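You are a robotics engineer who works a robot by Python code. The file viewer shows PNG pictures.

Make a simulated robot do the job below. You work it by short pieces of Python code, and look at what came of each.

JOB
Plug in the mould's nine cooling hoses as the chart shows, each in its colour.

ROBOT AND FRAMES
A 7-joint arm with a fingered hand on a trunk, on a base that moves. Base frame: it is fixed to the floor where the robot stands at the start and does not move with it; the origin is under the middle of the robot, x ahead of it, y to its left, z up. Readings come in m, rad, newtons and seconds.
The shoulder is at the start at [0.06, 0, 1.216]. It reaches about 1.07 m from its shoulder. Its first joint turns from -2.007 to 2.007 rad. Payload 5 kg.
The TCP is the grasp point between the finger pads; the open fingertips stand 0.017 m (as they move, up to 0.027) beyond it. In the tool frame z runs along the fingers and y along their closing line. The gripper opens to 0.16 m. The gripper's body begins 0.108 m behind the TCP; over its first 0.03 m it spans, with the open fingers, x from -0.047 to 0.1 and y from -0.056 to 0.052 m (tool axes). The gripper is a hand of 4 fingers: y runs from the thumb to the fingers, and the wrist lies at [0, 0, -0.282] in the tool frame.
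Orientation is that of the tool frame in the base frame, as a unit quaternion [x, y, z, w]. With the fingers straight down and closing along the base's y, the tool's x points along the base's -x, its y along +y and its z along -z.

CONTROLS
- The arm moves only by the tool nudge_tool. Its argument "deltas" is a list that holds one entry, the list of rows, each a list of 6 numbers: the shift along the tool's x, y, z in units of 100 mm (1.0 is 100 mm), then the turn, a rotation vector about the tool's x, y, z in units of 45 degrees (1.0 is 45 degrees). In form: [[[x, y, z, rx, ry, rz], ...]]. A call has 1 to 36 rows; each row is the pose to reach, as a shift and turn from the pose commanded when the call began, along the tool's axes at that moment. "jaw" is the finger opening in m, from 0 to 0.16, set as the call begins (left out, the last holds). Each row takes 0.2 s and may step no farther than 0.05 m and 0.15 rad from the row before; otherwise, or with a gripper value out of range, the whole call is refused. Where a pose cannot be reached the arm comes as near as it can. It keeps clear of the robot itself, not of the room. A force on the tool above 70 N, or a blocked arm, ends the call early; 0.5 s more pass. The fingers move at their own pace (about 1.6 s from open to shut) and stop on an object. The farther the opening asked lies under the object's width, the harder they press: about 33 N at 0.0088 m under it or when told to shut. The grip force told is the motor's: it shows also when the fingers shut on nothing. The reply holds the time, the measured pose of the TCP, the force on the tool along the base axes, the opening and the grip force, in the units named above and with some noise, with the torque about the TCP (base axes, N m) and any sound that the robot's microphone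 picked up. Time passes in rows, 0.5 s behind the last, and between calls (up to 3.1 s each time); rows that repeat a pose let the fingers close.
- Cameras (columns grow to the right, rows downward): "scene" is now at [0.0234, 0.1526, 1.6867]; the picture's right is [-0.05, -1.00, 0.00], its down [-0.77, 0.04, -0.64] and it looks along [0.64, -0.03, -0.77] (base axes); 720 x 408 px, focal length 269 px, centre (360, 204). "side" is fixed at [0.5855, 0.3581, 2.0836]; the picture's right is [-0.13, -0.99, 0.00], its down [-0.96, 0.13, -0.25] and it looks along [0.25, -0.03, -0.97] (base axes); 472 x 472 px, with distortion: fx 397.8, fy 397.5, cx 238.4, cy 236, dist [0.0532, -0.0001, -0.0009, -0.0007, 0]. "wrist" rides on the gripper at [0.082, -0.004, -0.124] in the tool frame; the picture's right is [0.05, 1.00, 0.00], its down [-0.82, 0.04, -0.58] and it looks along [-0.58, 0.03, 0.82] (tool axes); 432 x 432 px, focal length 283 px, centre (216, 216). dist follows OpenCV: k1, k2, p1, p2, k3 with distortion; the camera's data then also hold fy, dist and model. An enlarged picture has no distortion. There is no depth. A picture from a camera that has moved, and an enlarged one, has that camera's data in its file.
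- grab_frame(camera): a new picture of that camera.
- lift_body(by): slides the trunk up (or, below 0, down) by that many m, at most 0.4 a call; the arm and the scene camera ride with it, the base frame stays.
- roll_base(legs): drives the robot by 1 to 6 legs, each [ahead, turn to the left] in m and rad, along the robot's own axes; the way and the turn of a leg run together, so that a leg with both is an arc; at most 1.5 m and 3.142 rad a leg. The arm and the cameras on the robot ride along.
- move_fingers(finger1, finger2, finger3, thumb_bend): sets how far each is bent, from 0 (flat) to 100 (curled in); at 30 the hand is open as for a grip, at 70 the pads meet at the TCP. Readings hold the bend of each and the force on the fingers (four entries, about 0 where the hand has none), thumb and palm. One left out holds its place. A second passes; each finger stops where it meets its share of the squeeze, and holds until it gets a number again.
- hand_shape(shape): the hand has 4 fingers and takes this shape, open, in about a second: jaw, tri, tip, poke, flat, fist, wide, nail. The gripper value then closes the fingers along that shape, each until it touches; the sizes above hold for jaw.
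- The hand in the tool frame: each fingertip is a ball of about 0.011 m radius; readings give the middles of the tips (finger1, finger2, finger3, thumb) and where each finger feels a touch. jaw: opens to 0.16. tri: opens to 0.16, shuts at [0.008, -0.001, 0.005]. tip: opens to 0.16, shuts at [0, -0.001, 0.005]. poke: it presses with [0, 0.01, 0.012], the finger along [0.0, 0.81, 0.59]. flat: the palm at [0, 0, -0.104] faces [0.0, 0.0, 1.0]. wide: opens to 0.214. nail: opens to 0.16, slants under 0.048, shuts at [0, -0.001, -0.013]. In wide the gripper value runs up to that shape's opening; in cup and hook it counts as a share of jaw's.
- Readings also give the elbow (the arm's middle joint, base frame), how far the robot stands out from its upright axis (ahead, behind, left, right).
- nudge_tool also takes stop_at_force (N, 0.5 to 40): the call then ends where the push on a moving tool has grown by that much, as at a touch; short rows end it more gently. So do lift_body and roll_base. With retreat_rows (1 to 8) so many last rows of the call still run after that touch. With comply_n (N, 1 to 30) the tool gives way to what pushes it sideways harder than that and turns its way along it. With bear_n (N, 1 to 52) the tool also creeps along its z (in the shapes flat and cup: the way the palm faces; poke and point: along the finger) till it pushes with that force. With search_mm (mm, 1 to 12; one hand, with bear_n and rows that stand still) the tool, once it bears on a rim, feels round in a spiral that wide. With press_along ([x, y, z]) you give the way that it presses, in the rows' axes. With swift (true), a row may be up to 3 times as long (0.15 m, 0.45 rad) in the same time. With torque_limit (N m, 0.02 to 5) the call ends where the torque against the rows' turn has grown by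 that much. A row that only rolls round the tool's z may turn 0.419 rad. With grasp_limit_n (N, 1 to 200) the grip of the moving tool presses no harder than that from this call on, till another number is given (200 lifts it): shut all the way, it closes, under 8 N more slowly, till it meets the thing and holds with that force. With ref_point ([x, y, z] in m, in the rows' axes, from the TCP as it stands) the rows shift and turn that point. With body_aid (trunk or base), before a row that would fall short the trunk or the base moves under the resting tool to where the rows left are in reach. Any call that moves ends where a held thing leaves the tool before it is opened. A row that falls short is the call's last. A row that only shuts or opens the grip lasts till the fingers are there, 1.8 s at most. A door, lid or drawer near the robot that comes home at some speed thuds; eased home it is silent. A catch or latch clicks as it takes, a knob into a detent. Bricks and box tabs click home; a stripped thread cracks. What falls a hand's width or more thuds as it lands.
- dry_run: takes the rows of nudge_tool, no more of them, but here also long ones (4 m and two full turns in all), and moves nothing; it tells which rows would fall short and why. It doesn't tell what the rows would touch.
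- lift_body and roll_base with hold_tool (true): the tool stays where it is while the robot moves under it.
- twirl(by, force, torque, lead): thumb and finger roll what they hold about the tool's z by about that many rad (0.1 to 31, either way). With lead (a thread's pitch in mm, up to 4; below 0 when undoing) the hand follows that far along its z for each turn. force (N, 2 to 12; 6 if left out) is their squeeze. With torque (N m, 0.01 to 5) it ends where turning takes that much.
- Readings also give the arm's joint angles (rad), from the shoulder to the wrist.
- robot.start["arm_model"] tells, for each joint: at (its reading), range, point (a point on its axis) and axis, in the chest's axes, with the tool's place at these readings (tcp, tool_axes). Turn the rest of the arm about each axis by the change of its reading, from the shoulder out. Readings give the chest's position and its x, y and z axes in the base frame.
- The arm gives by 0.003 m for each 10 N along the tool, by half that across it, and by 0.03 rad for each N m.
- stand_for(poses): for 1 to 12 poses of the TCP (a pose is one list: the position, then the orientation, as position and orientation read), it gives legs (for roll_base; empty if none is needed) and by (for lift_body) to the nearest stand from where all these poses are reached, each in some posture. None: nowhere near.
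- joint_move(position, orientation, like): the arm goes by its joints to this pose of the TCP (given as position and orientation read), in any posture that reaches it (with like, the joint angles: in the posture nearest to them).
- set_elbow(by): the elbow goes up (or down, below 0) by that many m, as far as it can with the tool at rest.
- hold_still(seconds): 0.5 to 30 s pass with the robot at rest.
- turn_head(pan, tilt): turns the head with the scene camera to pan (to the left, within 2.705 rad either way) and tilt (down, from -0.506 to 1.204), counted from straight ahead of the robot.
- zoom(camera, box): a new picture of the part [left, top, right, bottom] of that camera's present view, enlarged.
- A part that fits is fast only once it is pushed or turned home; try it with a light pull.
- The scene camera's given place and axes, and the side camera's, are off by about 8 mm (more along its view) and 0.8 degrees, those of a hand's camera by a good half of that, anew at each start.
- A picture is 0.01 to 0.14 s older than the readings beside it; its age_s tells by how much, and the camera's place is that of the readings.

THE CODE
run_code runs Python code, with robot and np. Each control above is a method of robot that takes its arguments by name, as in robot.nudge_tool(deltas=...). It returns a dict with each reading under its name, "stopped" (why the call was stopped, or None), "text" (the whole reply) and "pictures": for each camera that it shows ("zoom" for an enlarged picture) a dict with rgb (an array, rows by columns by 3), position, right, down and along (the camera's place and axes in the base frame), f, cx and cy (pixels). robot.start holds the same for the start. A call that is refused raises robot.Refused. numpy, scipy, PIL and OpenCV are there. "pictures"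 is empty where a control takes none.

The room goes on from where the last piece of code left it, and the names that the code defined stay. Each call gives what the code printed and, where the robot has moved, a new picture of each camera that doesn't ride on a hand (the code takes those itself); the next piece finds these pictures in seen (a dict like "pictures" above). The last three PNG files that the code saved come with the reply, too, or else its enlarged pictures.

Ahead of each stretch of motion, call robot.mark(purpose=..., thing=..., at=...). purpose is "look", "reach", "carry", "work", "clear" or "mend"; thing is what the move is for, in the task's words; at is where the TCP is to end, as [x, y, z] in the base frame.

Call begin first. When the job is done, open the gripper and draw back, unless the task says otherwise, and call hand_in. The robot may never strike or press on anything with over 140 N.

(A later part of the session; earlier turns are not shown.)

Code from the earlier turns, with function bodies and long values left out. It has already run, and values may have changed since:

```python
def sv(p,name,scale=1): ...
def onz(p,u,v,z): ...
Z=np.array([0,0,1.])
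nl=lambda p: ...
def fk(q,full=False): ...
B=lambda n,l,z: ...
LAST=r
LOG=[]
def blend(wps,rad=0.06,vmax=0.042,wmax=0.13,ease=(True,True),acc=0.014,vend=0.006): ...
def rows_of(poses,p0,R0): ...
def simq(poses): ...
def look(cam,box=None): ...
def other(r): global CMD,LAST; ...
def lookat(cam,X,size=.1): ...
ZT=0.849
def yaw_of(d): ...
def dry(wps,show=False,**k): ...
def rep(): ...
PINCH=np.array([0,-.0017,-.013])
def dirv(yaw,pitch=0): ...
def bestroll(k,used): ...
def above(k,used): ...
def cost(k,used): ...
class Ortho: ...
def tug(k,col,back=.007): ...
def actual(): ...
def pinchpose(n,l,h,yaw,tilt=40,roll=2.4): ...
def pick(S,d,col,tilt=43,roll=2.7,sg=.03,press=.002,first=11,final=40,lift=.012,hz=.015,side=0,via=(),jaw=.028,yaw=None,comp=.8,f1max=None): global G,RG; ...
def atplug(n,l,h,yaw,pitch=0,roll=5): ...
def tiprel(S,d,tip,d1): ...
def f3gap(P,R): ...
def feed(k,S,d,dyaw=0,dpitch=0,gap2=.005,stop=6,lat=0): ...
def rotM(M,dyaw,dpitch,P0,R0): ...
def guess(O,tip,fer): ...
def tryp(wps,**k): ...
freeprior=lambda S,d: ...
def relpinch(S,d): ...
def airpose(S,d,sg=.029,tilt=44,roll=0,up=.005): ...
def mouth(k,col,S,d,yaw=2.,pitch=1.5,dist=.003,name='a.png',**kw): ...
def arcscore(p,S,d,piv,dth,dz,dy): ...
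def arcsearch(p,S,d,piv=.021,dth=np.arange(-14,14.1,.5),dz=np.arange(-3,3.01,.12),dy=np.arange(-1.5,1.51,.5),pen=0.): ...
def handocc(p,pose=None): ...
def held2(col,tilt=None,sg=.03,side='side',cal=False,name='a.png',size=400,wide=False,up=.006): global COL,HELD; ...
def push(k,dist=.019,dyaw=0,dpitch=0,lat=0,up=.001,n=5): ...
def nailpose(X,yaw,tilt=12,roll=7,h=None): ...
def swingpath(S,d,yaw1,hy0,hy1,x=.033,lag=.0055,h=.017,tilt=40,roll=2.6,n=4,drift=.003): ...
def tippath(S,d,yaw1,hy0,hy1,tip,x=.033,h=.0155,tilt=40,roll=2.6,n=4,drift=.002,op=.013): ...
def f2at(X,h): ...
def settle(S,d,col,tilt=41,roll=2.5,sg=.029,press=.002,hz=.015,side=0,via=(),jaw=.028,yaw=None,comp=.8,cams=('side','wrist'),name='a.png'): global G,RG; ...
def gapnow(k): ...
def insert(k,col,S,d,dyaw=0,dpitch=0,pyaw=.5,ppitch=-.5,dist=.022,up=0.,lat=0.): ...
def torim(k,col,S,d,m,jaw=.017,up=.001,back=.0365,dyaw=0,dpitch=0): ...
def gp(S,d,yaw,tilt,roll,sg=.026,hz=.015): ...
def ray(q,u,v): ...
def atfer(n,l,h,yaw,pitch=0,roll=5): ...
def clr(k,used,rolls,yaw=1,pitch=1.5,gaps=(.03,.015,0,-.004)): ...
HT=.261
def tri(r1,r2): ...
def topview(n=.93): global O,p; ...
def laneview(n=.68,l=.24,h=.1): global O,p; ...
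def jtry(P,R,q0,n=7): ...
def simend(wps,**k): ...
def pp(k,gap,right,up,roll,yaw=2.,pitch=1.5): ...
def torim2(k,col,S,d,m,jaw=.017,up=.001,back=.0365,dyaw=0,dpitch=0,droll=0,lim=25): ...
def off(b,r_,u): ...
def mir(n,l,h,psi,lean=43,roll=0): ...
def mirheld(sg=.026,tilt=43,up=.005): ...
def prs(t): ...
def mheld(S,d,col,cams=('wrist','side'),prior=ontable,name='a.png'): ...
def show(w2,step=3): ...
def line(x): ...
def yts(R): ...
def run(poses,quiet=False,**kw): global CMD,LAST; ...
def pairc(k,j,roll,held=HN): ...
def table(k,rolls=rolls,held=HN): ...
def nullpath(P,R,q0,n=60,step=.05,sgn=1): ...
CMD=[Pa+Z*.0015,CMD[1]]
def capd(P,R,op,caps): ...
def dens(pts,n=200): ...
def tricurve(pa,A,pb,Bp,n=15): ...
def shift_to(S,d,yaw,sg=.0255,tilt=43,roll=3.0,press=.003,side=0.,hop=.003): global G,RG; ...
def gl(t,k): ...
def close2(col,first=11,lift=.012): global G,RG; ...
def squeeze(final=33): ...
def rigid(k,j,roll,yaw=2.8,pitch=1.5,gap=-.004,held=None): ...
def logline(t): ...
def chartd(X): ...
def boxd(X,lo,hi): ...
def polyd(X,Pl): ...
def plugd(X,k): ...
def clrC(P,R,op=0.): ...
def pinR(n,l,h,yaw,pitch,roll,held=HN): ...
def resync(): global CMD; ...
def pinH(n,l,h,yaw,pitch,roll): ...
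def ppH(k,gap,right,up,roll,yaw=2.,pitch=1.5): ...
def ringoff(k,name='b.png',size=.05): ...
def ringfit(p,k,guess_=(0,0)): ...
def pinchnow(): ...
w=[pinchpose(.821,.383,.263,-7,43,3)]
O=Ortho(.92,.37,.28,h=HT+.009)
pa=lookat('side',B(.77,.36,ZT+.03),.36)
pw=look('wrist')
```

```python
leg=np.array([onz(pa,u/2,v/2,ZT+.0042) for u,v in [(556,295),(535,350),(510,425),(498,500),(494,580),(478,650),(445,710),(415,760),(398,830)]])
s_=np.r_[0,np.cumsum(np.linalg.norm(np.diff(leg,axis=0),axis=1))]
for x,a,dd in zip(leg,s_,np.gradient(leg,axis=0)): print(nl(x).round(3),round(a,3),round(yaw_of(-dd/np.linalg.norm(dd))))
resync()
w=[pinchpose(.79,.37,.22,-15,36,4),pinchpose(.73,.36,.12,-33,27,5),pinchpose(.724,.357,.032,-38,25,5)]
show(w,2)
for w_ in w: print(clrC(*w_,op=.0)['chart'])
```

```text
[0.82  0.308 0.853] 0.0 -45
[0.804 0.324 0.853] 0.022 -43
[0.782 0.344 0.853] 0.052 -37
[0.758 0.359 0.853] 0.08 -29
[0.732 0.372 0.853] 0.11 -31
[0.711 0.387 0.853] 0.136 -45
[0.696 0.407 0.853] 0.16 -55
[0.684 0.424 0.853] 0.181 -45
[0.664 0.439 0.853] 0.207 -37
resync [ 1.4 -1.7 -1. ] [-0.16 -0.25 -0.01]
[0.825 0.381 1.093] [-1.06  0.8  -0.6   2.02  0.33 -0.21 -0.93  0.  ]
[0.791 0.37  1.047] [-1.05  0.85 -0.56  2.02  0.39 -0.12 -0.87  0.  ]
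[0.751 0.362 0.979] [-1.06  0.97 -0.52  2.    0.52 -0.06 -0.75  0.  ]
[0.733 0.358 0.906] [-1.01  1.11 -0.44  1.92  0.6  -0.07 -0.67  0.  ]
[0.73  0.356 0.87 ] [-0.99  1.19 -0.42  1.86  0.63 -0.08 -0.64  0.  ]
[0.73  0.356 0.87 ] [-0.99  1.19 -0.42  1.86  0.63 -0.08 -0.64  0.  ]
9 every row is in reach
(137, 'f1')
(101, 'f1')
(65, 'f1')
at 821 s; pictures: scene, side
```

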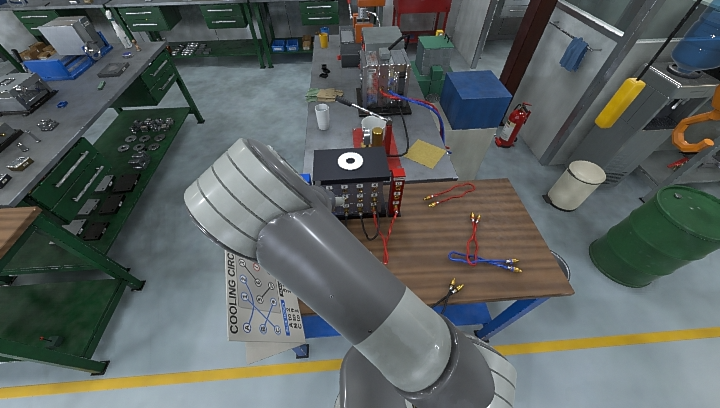

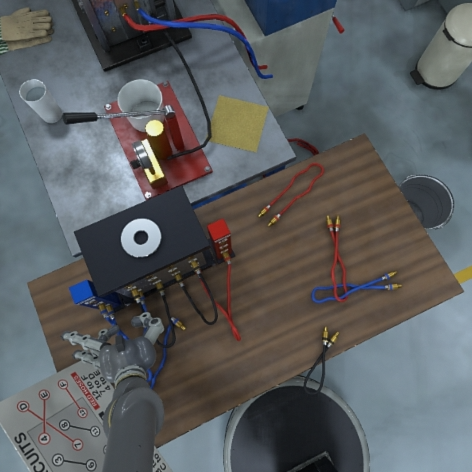

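```python
robot.mark(purpose='mend',thing='blue hose C-1, free leg (after the plug slid off the top)',at=pinchpose(.726,.376,.0165,-33,25,5)[0].tolist())
w=[pinchpose(.785,.38,.22,-15,36,4),pinchpose(.722,.378,.12,-30,27,5),pinchpose(.724,.376,.05,-33,25,5),pinchpose(.726,.376,.027,-33,25,5)]
r=run(dry(w,rad=.03,vmax=.032),jaw=.014,grasp_limit_n=11);rep()
sv(lookat('side',B(.76,.37,ZT+.03),.25),'a.png',1.6);sv(look('wrist'),'c.png',2)
```

```text
t 823.8 nl [0.7307 0.3771 0.8641] err [-1.7657  1.1303 -0.4838] F [-0.8  1.3  0.8] T [ 0.04 -0.06  0.01] gap 0.0139 grip 0.1 q [-0.98  1.2  -0.39  1.84  0.56 -0.11 -0.63]  
 pinch z 0.8747 ff [0.0, 0.1, 0.0, 0.0, 0.0, 0.0] touch None tips [[30.1, 122.3, -13.1], [0.3, 16.8, -11.9], [-29.6, 125.6, -15.4], [0.5, -19.8, -13.2]]
at 824 s; pictures: scene, side, a.png, c.png
```

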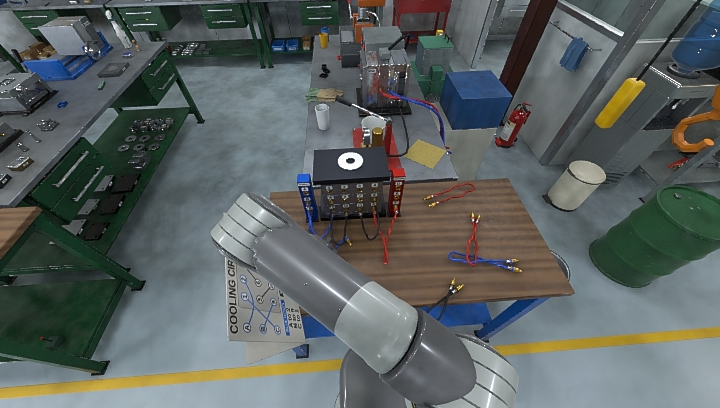

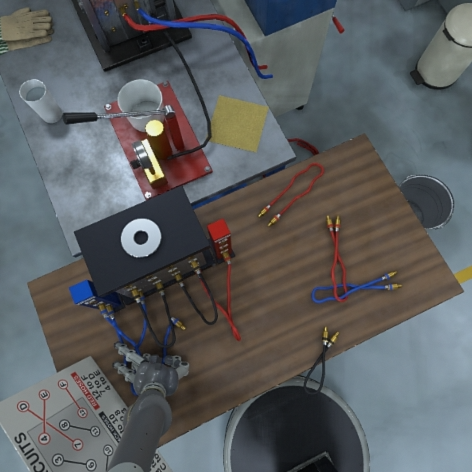

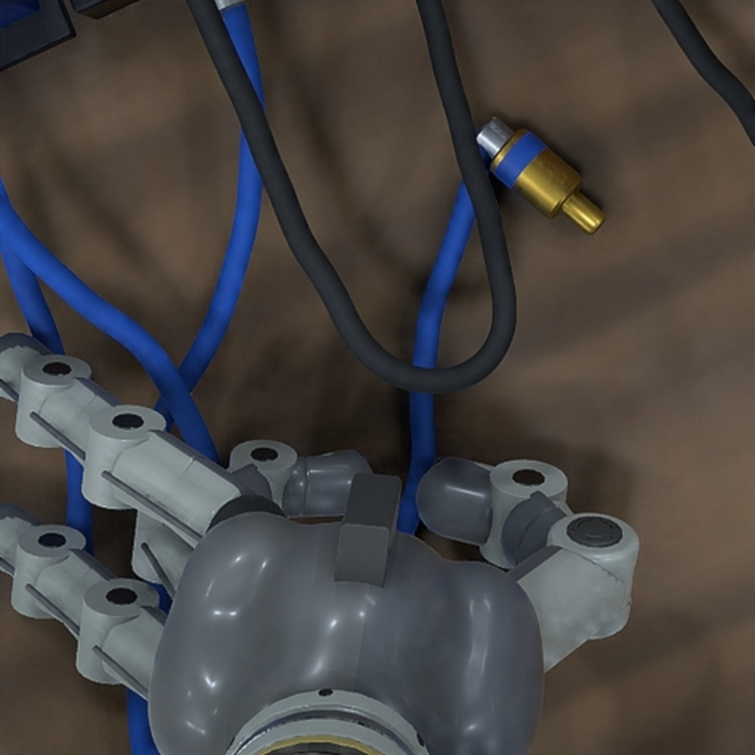

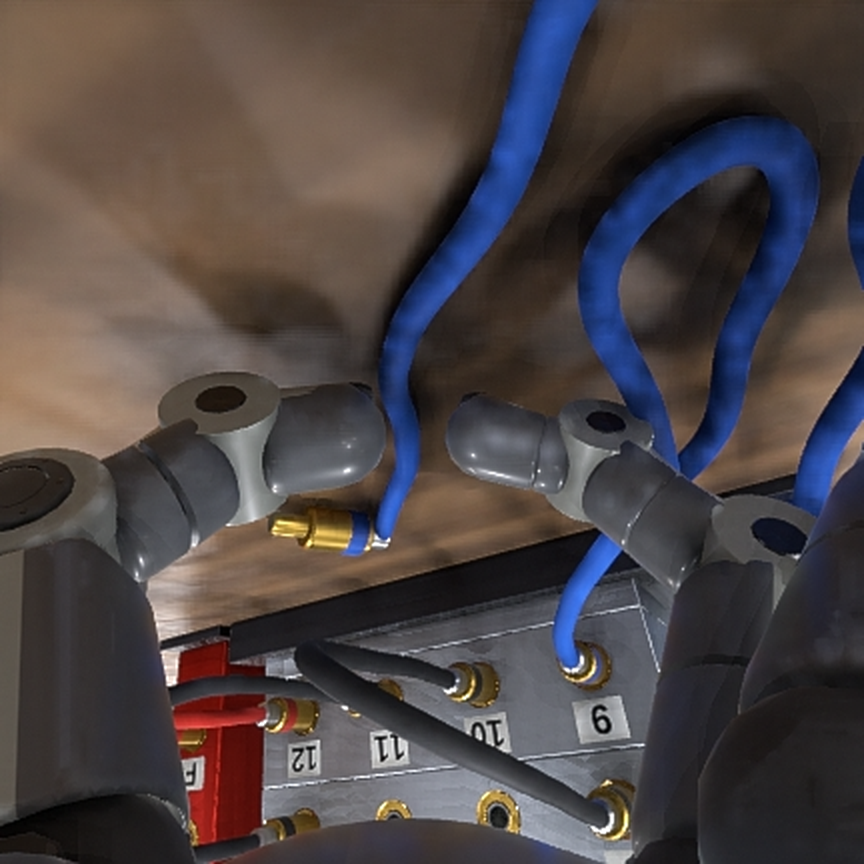

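```python
R0=CMD[1];P0=CMD[0]-np.cross(Z,dirv(-33,0))*.0038
r=run([(P0-Z*.002,R0),(P0-Z*.007,R0),(P0-Z*.0105,R0),(P0-Z*.012,R0)]);rep()
r=run([(CMD[0]-Z*.0005,CMD[1])]*3,jaw=0.0,grasp_limit_n=11);rep()
robot.mark(purpose='carry',thing='blue hose C-1, free end (to the front lane)',at=pinchpose(.63,.34,.02,-95,25,5)[0].tolist())
P0,R0=CMD[0].copy(),CMD[1].copy();bk=-dirv(-33,0)
r=run([(P0+Z*.003,R0),(P0+Z*.009+bk*.002,R0),(P0+Z*.017+bk*.006,R0),(P0+Z*.024+bk*.012,R0)]);rep()
r=other(robot.move_fingers(finger1=0,finger3=0));rep()
sv(look('wrist'),'b.png',2);sv(lookat('side',B(.76,.37,ZT+.03),.25),'a.png',1.6)
```

```text
t 825.1 nl [0.728  0.3751 0.8538] err [-2.3375  2.3365  1.2162] F [0.9 0.5 3.8] T [ 0.04 -0.   -0.03] gap 0.0145 grip 0.1 q [-0.97  1.22 -0.37  1.83  0.56 -0.13 -0.62]  
 pinch z 0.8645 ff [0.0, 0.0, 0.0, 0.0, 3.3, 0.0] touch [None, None, None, [0.0086, -0.0205, -0.0029]] tips [[30.1, 122.3, -13.1], [0.3, 16.8, -11.9], [-29.3, 124.3, -16.2], [-0.2, -19.3, -14.4]]
t 826.8 nl [0.7289 0.3755 0.8535] err [-1.4554  2.786   1.4162] F [1.1 1.7 6. ] T [ 0.18 -0.04 -0.13] gap 0.0 grip 10.8 q [-0.96  1.22 -0.37  1.83  0.56 -0.14 -0.62]  
 pinch z 0.8649 ff [0.0, 0.0, 0.0, 0.1, 0.0, 0.0] touch None tips [[30.0, 112.5, -4.8], [-0.2, 8.6, -11.3], [-29.7, 118.0, -9.0], [0.0, -13.6, -12.4]]
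t 828.3 nl [0.7192 0.3808 0.8754] err [-1.1398  1.5207 -0.6838] F [2.1 0.  0.5] T [ 0.03 -0.01 -0.02] gap 0.0 grip 5.3 q [-1.01  1.17 -0.39  1.89  0.56 -0.12 -0.62]  
 pinch z 0.8876 ff [0.1, 0.1, 0.1, 0.0, 0.0, 0.0] touch None tips [[29.7, 96.9, 4.2], [0.2, 9.1, -10.2], [-30.5, 102.2, 1.0], [0.0, -13.6, -12.4]]
 pinch z 0.8876 ff [0.0, 0.0, 0.0, 0.0, 0.1, 0.0] touch None tips [[30.2, 123.0, -13.4], [0.2, 9.1, -10.2], [-30.1, 124.1, -13.5], [0.0, -13.6, -12.4]]
at 830 s; pictures: scene, side, b.png, a.png
```

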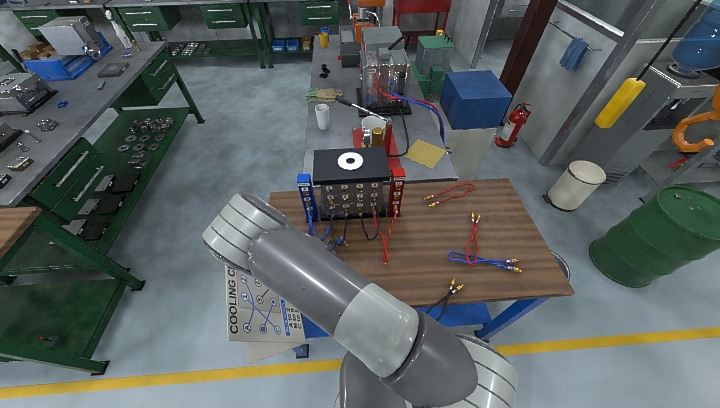

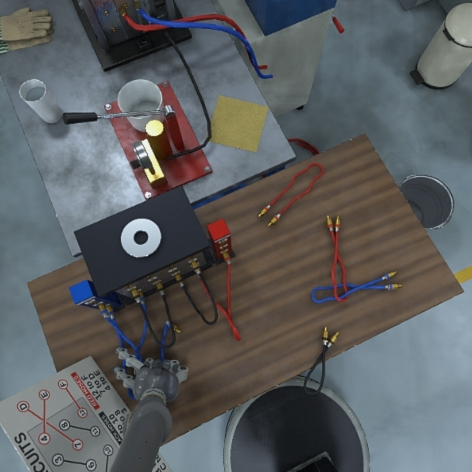

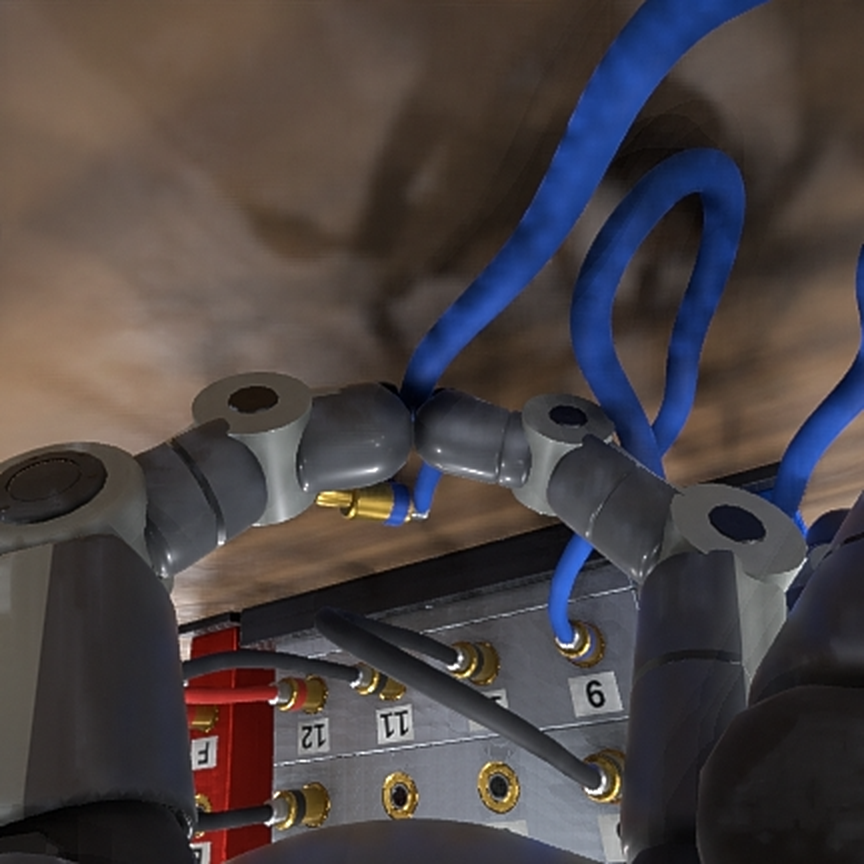

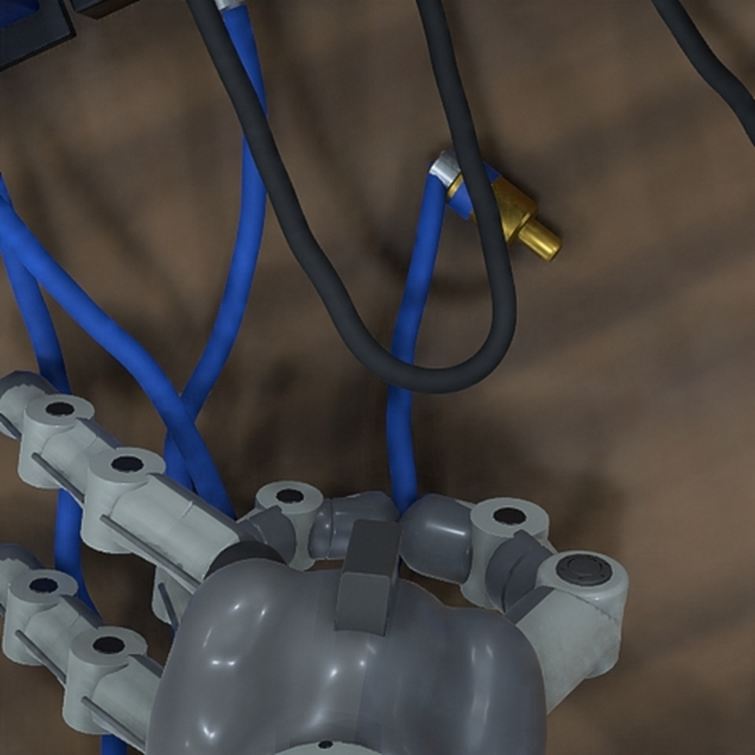

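```python
w=[pinchpose(.675,.383,.05,-48,26,5),pinchpose(.635,.36,.085,-78,28,5),pinchpose(.598,.322,.125,-108,30,4)]
show(w,2)
for w_ in w: print(clrC(*w_,op=.0)['chart'])
r=run(dry(w,rad=.03,vmax=.024,wmax=.1));rep()
pa=lookat('side',B(.62,.30,ZT+.05),.35);pw=look('wrist');pb=lookat('scene',B(.60,.28,ZT+.05),.35);sv(pw,'b.png',1.5);sv(pa,'a.png',1.6);sv(pb,'c.png')
```

```text
[0.715 0.38  0.878] [-1.05  1.17 -0.42  1.89  0.59 -0.08 -0.6   0.  ]
[0.688 0.38  0.886] [-1.24  1.22 -0.56  1.9   0.71  0.09 -0.5   0.  ]
[0.665 0.371 0.902] [-1.42  1.29 -0.74  1.89  0.75  0.37 -0.34  0.  ]
[0.645 0.358 0.918] [-1.51  1.35 -0.85  1.88  0.71  0.62 -0.18  0.  ]
[0.626 0.341 0.936] [-1.53  1.37 -0.92  1.87  0.64  0.84 -0.04  0.  ]
[0.608 0.323 0.954] [-1.52  1.37 -0.97  1.86  0.58  1.03  0.07  0.  ]
[0.599 0.315 0.963] [-1.5   1.36 -0.99  1.87  0.56  1.11  0.11  0.  ]
[0.599 0.315 0.963] [-1.5   1.36 -0.99  1.87  0.56  1.11  0.11  0.  ]
13 every row is in reach
(54, 'cam')
(60, 'cam')
(111, 'cam')
t 833.4 nl [0.5979 0.3167 0.9639] err [-1.1304  1.8477  0.8572] F [ 0.8  0.1 -1.2] T [ 0.01 -0.   -0.01] gap 0.1284 grip 0.1 q [-1.51  1.37 -1.    1.87  0.56  1.13  0.09]  
 pinch z 0.9754 ff [0.0, 0.0, 0.0, 0.0, 0.0, 0.0] touch None tips [[30.5, 127.5, -17.4], [0.2, 9.1, -10.2], [-29.0, 129.5, -18.7], [0.0, -13.6, -12.4]]
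at 833 s; pictures: scene, side, b.png, a.png, c.png
```

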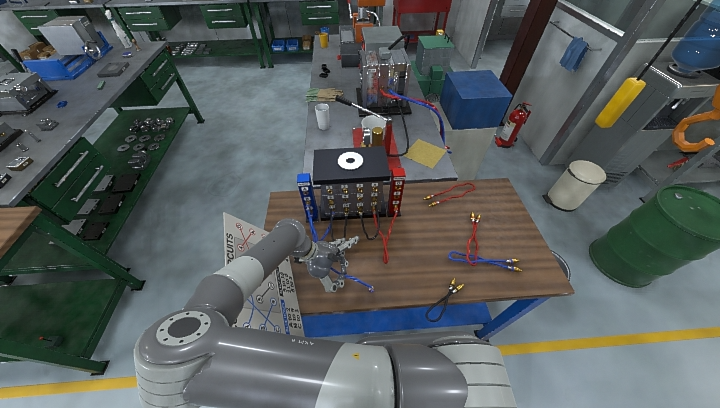

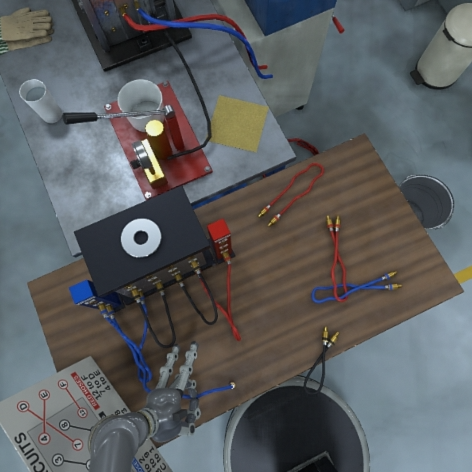

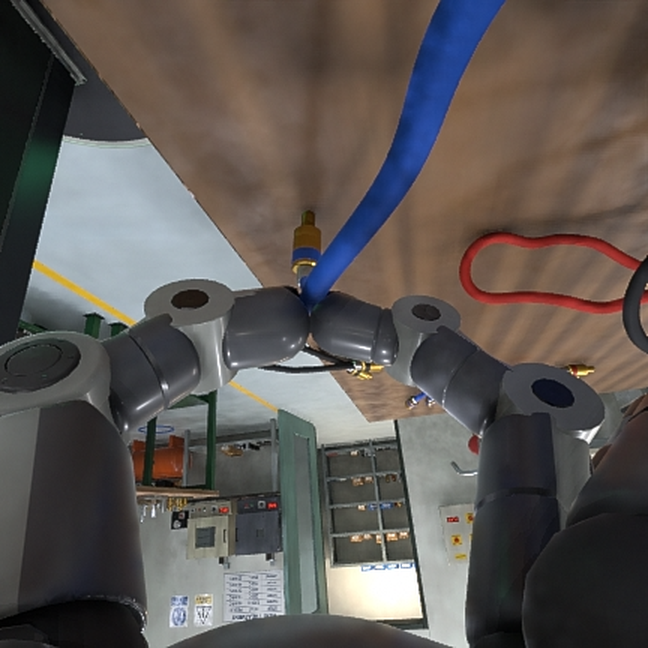

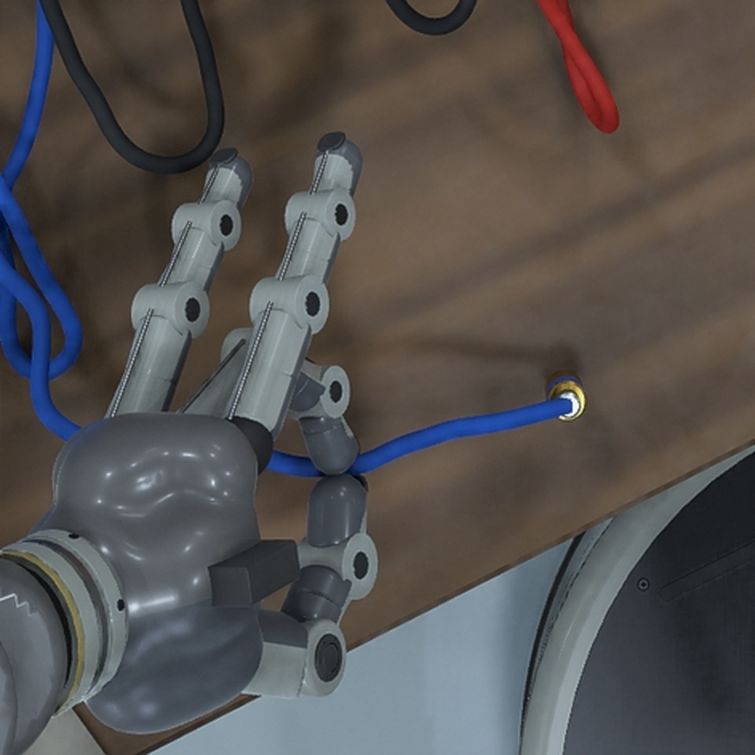

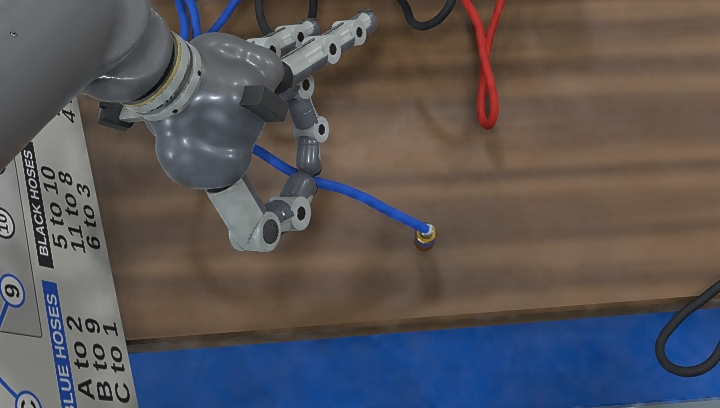

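```python
X,e=tri(ray(pa,570/1.6,405/1.6),ray(pb,428,229));print('ferrule',nl(X)-[0,0,ZT],e)
X2,e=tri(ray(pw,308/1.5,212/1.5),ray(pb,424,247));print('tip',nl(X2)-[0,0,ZT],e)
def armclr(q):
    c=np.array(LAST['chest position']);Rc=np.array(LAST['chest axes']).T;pts=c+fk(q[:7],True)[2]@Rc.T
    Xs=np.array([pts[i]+(pts[j]-pts[i])*t for i,j in ((2,3),(3,4),(4,5),(5,6)) for t in np.linspace(0,1,10)])
    return round(float((chartd(Xs)-.065).min()),3),nl(pts[3]).round(2)
def showa(w2,step=3,**k):
    ps=blend([tuple(CMD)]+w2,**k);Q=simq(ps)
    for p_,q_ in list(zip(ps,Q))[::step]+[(ps[-1],Q[-1])]: print((nl(p_[0]+p_[1]@PINCH)-[0,0,ZT]).round(3),q_.round(2),armclr(q_),clrC(*p_)['chart'])
    r=robot.dry_run(deltas=[rows_of([ps[int(i)] for i in np.linspace(0,len(ps)-1,min(36,len(ps)))],*CMD)]);print(len(ps),r['text'].split('\nfingertips')[0])
showa([pinchpose(.61,.36,.02,-104,27,4),pinchpose(.59,.29,.04,-125,38,3),pinchpose(.577,.262,.0162,-135,43,3)])
```

```text
ferrule [0.5719 0.2244 0.0534] 8.291723083275077e-05
tip [0.5769 0.2261 0.0009] 2.6920931503300753e-05
[0.599 0.326 0.113] [-1.51  1.39 -0.99  1.85  0.59  1.11  0.1   0.  ] (0.135, array([0.29, 0.52, 1.42])) (103, 'cam')
[0.606 0.348 0.034] [-1.46  1.53 -0.91  1.69  0.68  1.07  0.16  0.  ] (0.085, array([0.31, 0.52, 1.36])) (48, 'cam')
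[0.591 0.296 0.037] [-1.34  1.6  -0.93  1.62  0.53  1.34  0.27  0.  ] (0.103, array([0.35, 0.51, 1.33])) (94, 'cam')
[0.577 0.262 0.016] [-1.23  1.68 -0.91  1.52  0.46  1.5   0.34  0.  ] (0.111, array([0.39, 0.49, 1.3 ])) (127, 'cam')
[0.577 0.262 0.016] [-1.23  1.68 -0.91  1.52  0.46  1.5   0.34  0.  ] (0.111, array([0.39, 0.49, 1.3 ])) (127, 'cam')
10 every row is in reach
at 833 s; pictures: scene, side
```

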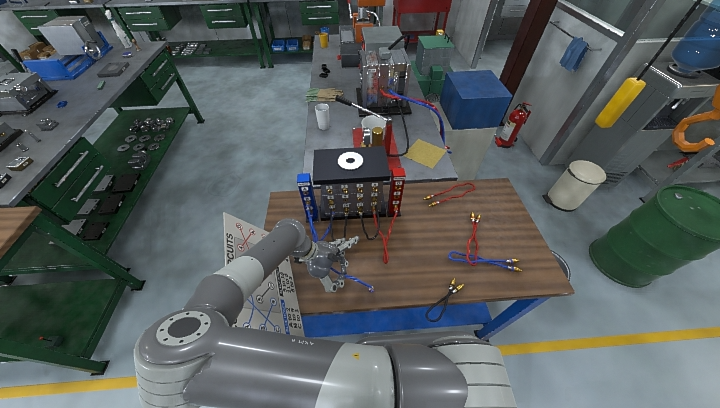

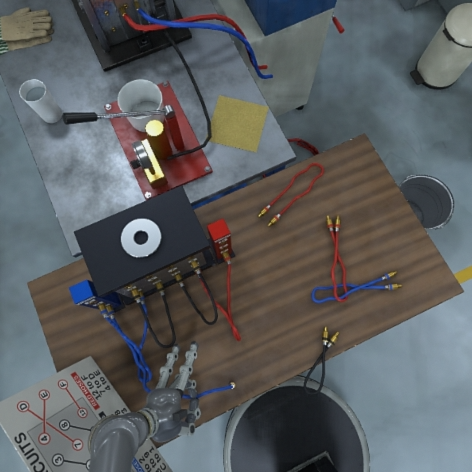

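```python
w=[pinchpose(.591,.329,.134,-108,30,4),pinchpose(.588,.336,.118,-108,30,4),pinchpose(.618,.368,.075,-107,27,4),pinchpose(.632,.386,.024,-106,24,4)]
showa(w,3,rad=.008,vmax=.016)
r=run(dry(w,rad=.008,vmax=.016));rep()
O=Ortho(.64,.32,.3);O.show('a.png');sv(look('wrist'),'b.png',1.5)
```

```text
[0.592 0.328 0.131] [-1.53  1.36 -1.01  1.88  0.56  1.14  0.1   0.  ] (0.141, array([0.28, 0.52, 1.43])) (108, 'cam')
[0.602 0.35  0.099] [-1.51  1.42 -0.98  1.79  0.6   1.13  0.13  0.  ] (0.114, array([0.29, 0.52, 1.41])) (77, 'cam')
[0.621 0.372 0.063] [-1.46  1.48 -0.95  1.68  0.65  1.11  0.15  0.  ] (0.09, array([0.31, 0.52, 1.38])) (49, 'cam')
[0.632 0.386 0.024] [-1.42  1.54 -0.91  1.6   0.72  1.06  0.17  0.  ] (0.068, array([0.32, 0.52, 1.36])) (24, 'cam')
[0.632 0.386 0.024] [-1.42  1.54 -0.91  1.6   0.72  1.06  0.17  0.  ] (0.068, array([0.32, 0.52, 1.36])) (24, 'cam')
10 every row is in reach
t 835.8 nl [0.6312 0.3814 0.8618] err [-2.5307  1.3643  0.3677] F [0.2 0.2 0.2] T [-0.05 -0.08  0.06] gap 0.1293 grip 0.1 q [-1.42  1.53 -0.9   1.61  0.71  1.05  0.17]  
 pinch z 0.8724 ff [0.0, 0.1, 0.1, 0.0, 0.1, 0.0] touch None tips [[29.9, 127.0, -18.0], [0.2, 9.1, -10.2], [-29.0, 129.5, -18.7], [0.6, -14.2, -12.9]]
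at 836 s; pictures: scene, side, a.png, b.png
```

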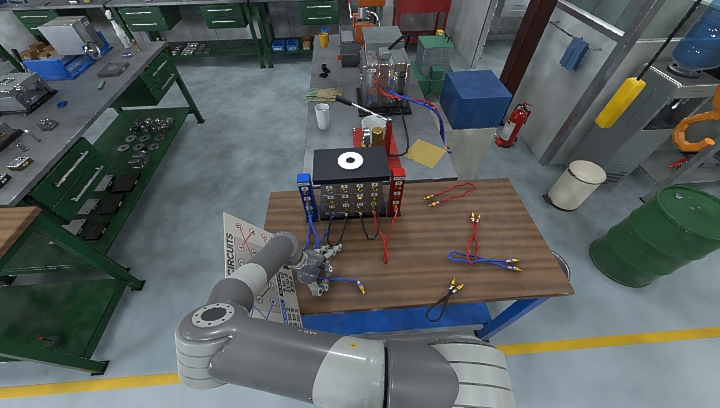

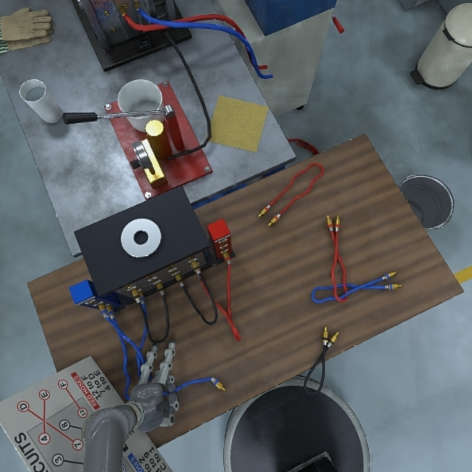

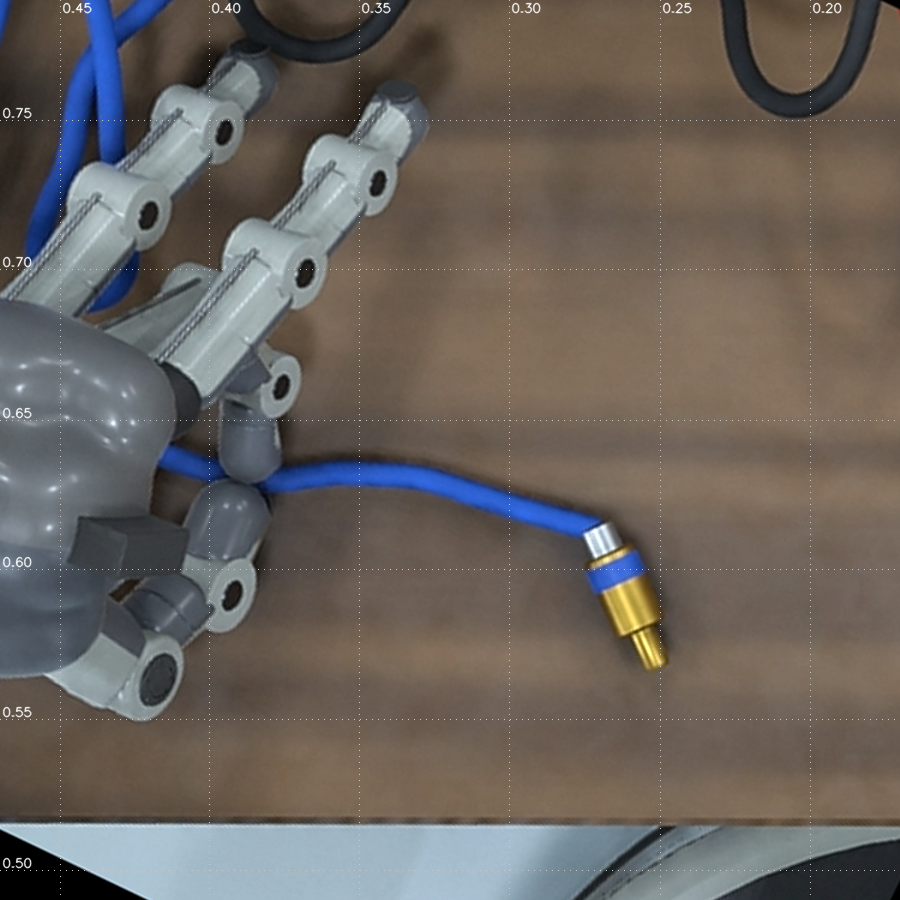

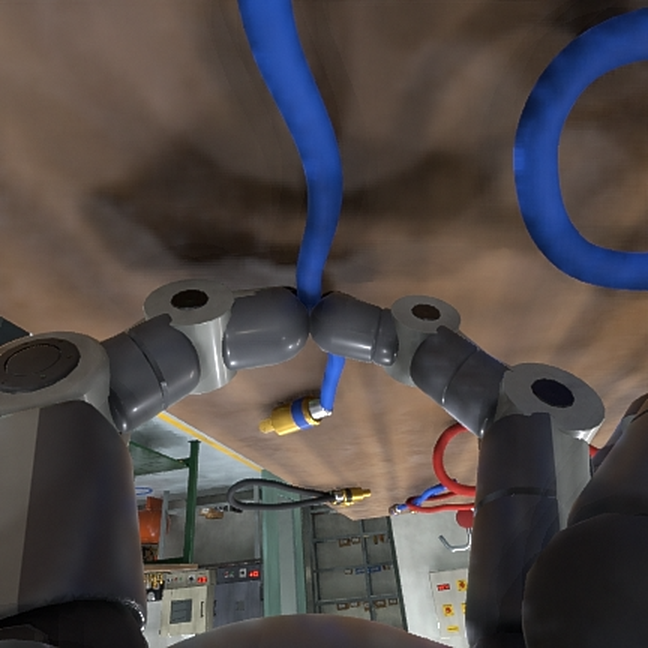

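```python
robot.mark(purpose='clear',thing='blue hose C-1, free leg',at=(CMD[0]+Z*.02).tolist())
r=run([(CMD[0]-Z*.005,CMD[1])]*2,jaw=.028);rep()
O=Ortho(.64,.32,.3);O.show('a.png');sv(look('wrist'),'b.png',1.5)
```

```text
t 836.7 nl [0.6321 0.3806 0.8571] err [-1.5439  0.5179  0.6677] F [0.7 0.2 0. ] T [ 0.   -0.05 -0.01] gap 0.0298 grip 0.0 q [-1.42  1.54 -0.9   1.6   0.71  1.05  0.18]  
 pinch z 0.8687 ff [0.1, 0.0, 0.0, 0.0, 0.0, 0.0] touch None tips [[30.0, 124.2, -13.5], [0.2, 25.4, -11.9], [-29.7, 125.2, -15.1], [0.3, -28.6, -15.5]]
at 837 s; pictures: scene, side, a.png, b.png
```

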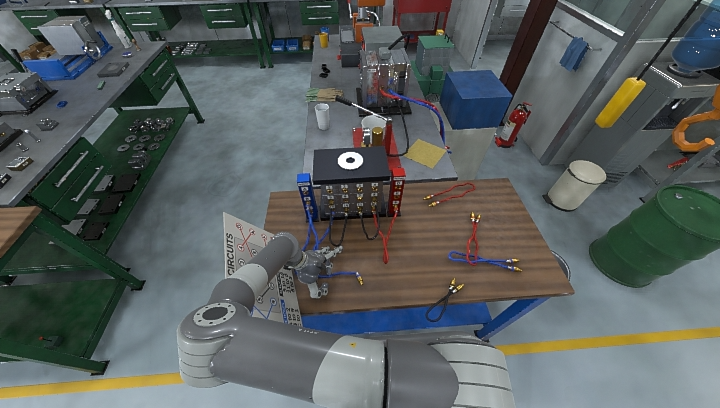

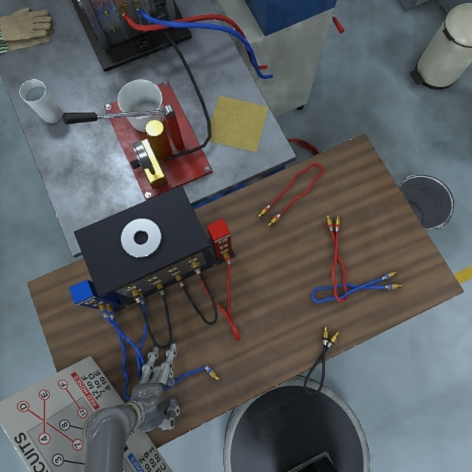

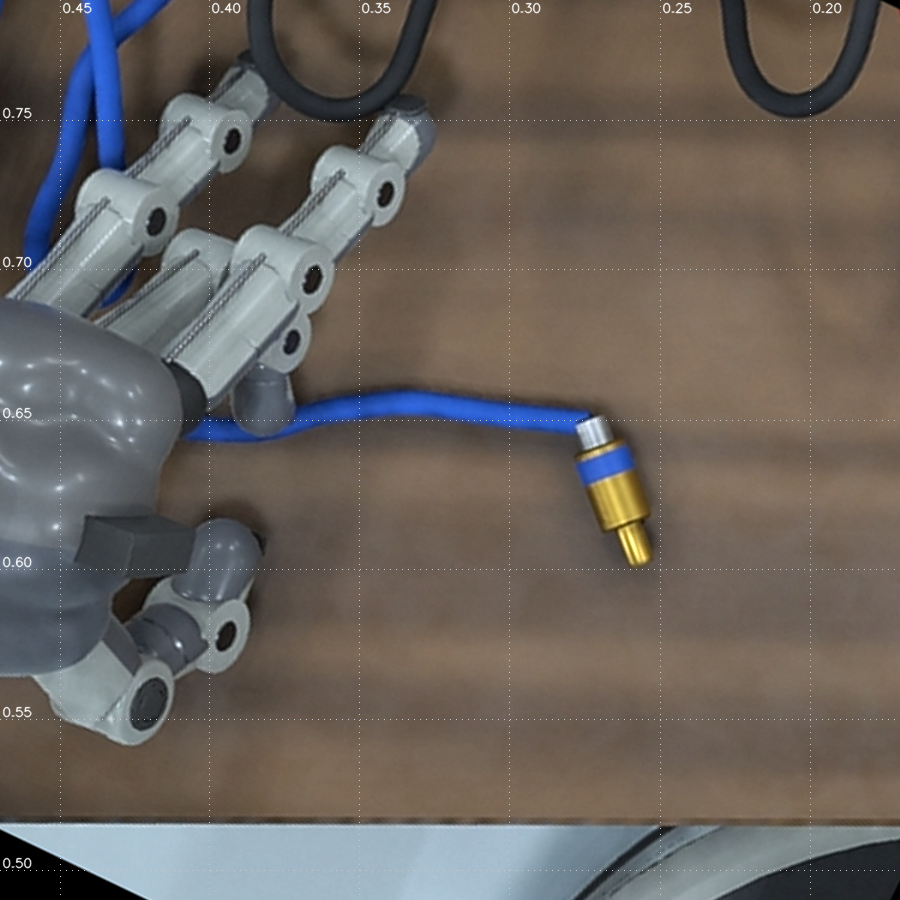

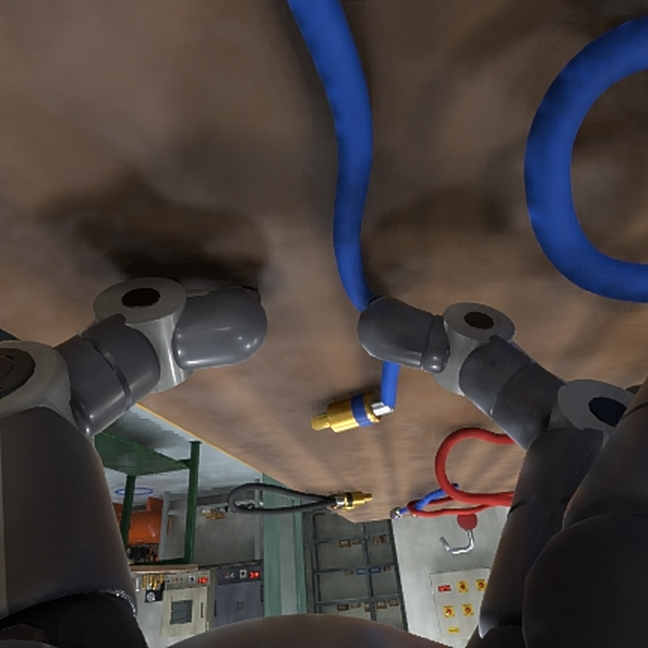

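```python
for t in LOG:
    try: tt=float(gl(t,'time'))
    except: continue
    if 213<=tt<=236 or 266<=tt<=290 or 384<=tt<=404: print(logline(t)[:110],gl(t,'heard'))
```

```text
213.4 pin [0.89  0.358 0.062] yts [ 0. 40.  1.] gap 0.1139 g 20.1 q [-0.1  1.3  0.4  1.6  0.8 -0.7 -2.1] snap snap
 214.6 pin [0.89  0.356 0.063] yts [ 1. 40.  1.] gap 0.114 g 15.9 q [-0.1  1.3  0.4  1.6  0.8 -0.7 -2.1]  
 217.4 pin [0.856 0.339 0.103] yts [ 1. 41.  1.] gap 0.0366 g 0.0 q [-0.   1.2  0.4  1.8  0.8 -0.7 -2. ]  
 219.9 pin [0.78  0.19  0.047] yts [10. 43.  5.] gap 0.0365 g 0.1 q [ 0.5  1.3  0.4  2.   0.  -0.8 -1.8]  
 222.6 pin [0.788 0.177 0.027] yts [ 5. 43.  3.] gap 0.0356 g 0.1 q [ 0.4  1.3  0.4  2.   0.2 -0.9 -1.8]  
 223.6 pin [0.797 0.183 0.016] yts [ 3. 43.  4.] gap 0.0258 g 0.0 q [ 0.4  1.4  0.4  1.9  0.2 -0.9 -1.8]  
 225.1 pin [0.795 0.184 0.016] yts [ 3. 43.  4.] gap 0.0113 g 11.0 q [ 0.4  1.4  0.4  2.   0.2 -0.9 -1.8]  
 226.0 pin [0.795 0.182 0.028] yts [ 3. 43.  3.] gap 0.0102 g 11.0 q [ 0.4  1.3  0.4  2.   0.2 -0.9 -1.8]  
 227.3 pin [0.794 0.183 0.029] yts [ 3. 43.  4.] gap 0.0071 g 32.7 q [ 0.4  1.3  0.4  2.   0.2 -0.9 -1.8]  
 228.2 pin [0.794 0.183 0.029] yts [ 3. 43.  3.] gap 0.0071 g 33.2 q [ 0.4  1.3  0.4  2.   0.2 -0.9 -1.8]  
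 229.1 pin [0.795 0.183 0.027] yts [ 3. 43.  3.] gap 0.1323 g 27.3 q [ 0.4  1.3  0.4  2.   0.2 -0.9 -1.8]  
 232.3 pin [0.882 0.451 0.129] yts [-1. 43.  2.] gap 0.1312 g 27.8 q [-0.2  1.2  0.5  1.6  1.1 -0.8 -2.2]  
 234.3 pin [0.896 0.454 0.133] yts [-1. 42.  2.] gap 0.1312 g 27.3 q [-0.2  1.2  0.5  1.6  1.1 -0.8 -2.2]  
 235.6 pin [0.903 0.453 0.134] yts [-1. 42.  2.] gap 0.1312 g 30.6 q [-0.2  1.2  0.5  1.5  1.2 -0.7 -2.3]  
 266.5 pin [0.891 0.299 0.073] yts [-4. 34. 13.] gap 0.1339 g 33.3 q [ 0.1  1.2  0.4  1.7  0.5 -0.4 -1.8] snap snap
 267.7 pin [0.891 0.298 0.073] yts [-4. 35. 13.] gap 0.1338 g 28.5 q [ 0.1  1.2  0.4  1.7  0.5 -0.5 -1.8]  
 270.2 pin [0.849 0.297 0.1  ] yts [ 5. 36. 11.] gap 0.0272 g 0.1 q [ 0.2  1.1  0.5  1.9  0.3 -0.5 -1.8]  
 273.7 pin [0.762 0.382 0.029] yts [87. 39.  2.] gap 0.0272 g 0.0 q [ 0.5  1.7  1.   1.5 -1.   0.6 -2.9]  
 274.7 pin [0.765 0.384 0.021] yts [86. 28. -2.] gap 0.0279 g 0.1 q [ 0.4  1.5  0.8  1.6 -1.   0.5 -2.6]  
 276.2 pin [0.764 0.384 0.024] yts [86. 28. -2.] gap 0.0101 g 10.7 q [ 0.4  1.5  0.8  1.6 -1.   0.5 -2.6]  
 277.1 pin [0.764 0.385 0.033] yts [86. 28. -2.] gap 0.0094 g 5.6 q [ 0.4  1.5  0.8  1.6 -1.   0.5 -2.6]  
 278.3 pin [0.764 0.384 0.034] yts [86. 28. -2.] gap 0.0057 g 25.1 q [ 0.4  1.5  0.8  1.6 -1.   0.5 -2.6]  
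 279.3 pin [0.765 0.384 0.034] yts [86. 29. -2.] gap 0.1332 g 22.3 q [ 0.4  1.5  0.8  1.6 -1.   0.5 -2.6]  
 283.0 pin [0.861 0.357 0.131] yts [-2. 40.  8.] gap 0.1334 g 23.1 q [-0.2  1.   0.2  1.8  0.6 -0.6 -1.6]  
 284.2 pin [0.874 0.357 0.136] yts [-4. 37.  7.] gap 0.1334 g 22.5 q [-0.2  1.   0.2  1.8  0.7 -0.5 -1.7]  
 286.1 pin [0.884 0.356 0.135] yts [-3. 37.  7.] gap 0.1334 g 22.6 q [-0.2  1.   0.2  1.8  0.7 -0.4 -1.7]  
 287.6 pin [0.891 0.357 0.136] yts [-2. 36.  7.] gap 0.1338 g 22.2 q [-0.2  1.   0.2  1.7  0.6 -0.4 -1.7]  
 288.6 pin [0.899 0.354 0.135] yts [-0. 37.  7.] gap 0.1316 g 21.5 q [-0.2  1.   0.2  1.7  0.6 -0.4 -1.8] snap snap
 290.0 pin [0.896 0.355 0.137] yts [-1. 37.  7.] gap 0.1302 g 15.9 q [-0.2  1.   0.2  1.7  0.6 -0.4 -1.7]  
 384.0 pin [0.884 0.181 0.066] yts [-2. 44. 18.] gap 0.1173 g 13.1 q [ 0.4  1.3  0.4  1.8 -0.1 -0.7 -1.4]  
 385.9 pin [0.841 0.159 0.095] yts [-10.  41.  16.] gap 0.0281 g 0.0 q [ 0.4  1.1  0.4  2.   0.1 -0.8 -1.4]  
 389.6 pin [ 0.724 -0.008  0.033] yts [-117.   43.    2.] gap 0.0281 g 0.0 q [ 0.   1.3  0.1  1.5  2.4 -1.2 -1 
 390.7 pin [ 0.742 -0.     0.016] yts [-118.   43.    4.] gap 0.0281 g 0.0 q [ 0.   1.4  0.1  1.3  2.5 -1.2 -1 
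 392.2 pin [0.745 0.    0.016] yts [-118.   43.    4.] gap 0.0109 g 11.1 q [ 0.   1.4  0.1  1.3  2.4 -1.2 -1.5 
 393.1 pin [ 0.743 -0.001  0.028] yts [-117.   43.    3.] gap 0.0106 g 11.0 q [ 0.   1.4  0.1  1.4  2.5 -1.2 - 
 394.4 pin [ 0.743 -0.001  0.029] yts [-117.   43.    4.] gap 0.0071 g 32.9 q [ 0.   1.4  0.1  1.4  2.5 -1.2 - 
 395.3 pin [ 0.742 -0.001  0.028] yts [-118.   43.    3.] gap 0.1254 g 27.9 q [ 0.   1.4  0.1  1.4  2.5 -1.2 - 
 399.4 pin [0.865 0.082 0.069] yts [-2. 44. 18.] gap 0.1215 g 27.6 q [ 0.3  1.2  0.1  1.8 -0.5 -0.8 -0.8]  
 400.2 pin [0.878 0.079 0.069] yts [ 1. 44. 18.] gap 0.1215 g 27.3 q [ 0.3  1.2  0.1  1.8 -0.6 -0.8 -0.8]  
 401.7 pin [0.888 0.081 0.07 ] yts [ 0. 44. 18.] gap 0.1215 g 28.7 q [ 0.3  1.2  0.1  1.7 -0.6 -0.8 -0.8]  
 403.4 pin [0.904 0.079 0.071] yts [ 1. 44. 18.] gap 0.12 g 27.9 q [ 0.3  1.2  0.1  1.7 -0.7 -0.7 -0.7] snap snap
at 837 s; pictures: none, as the robot has not moved
```

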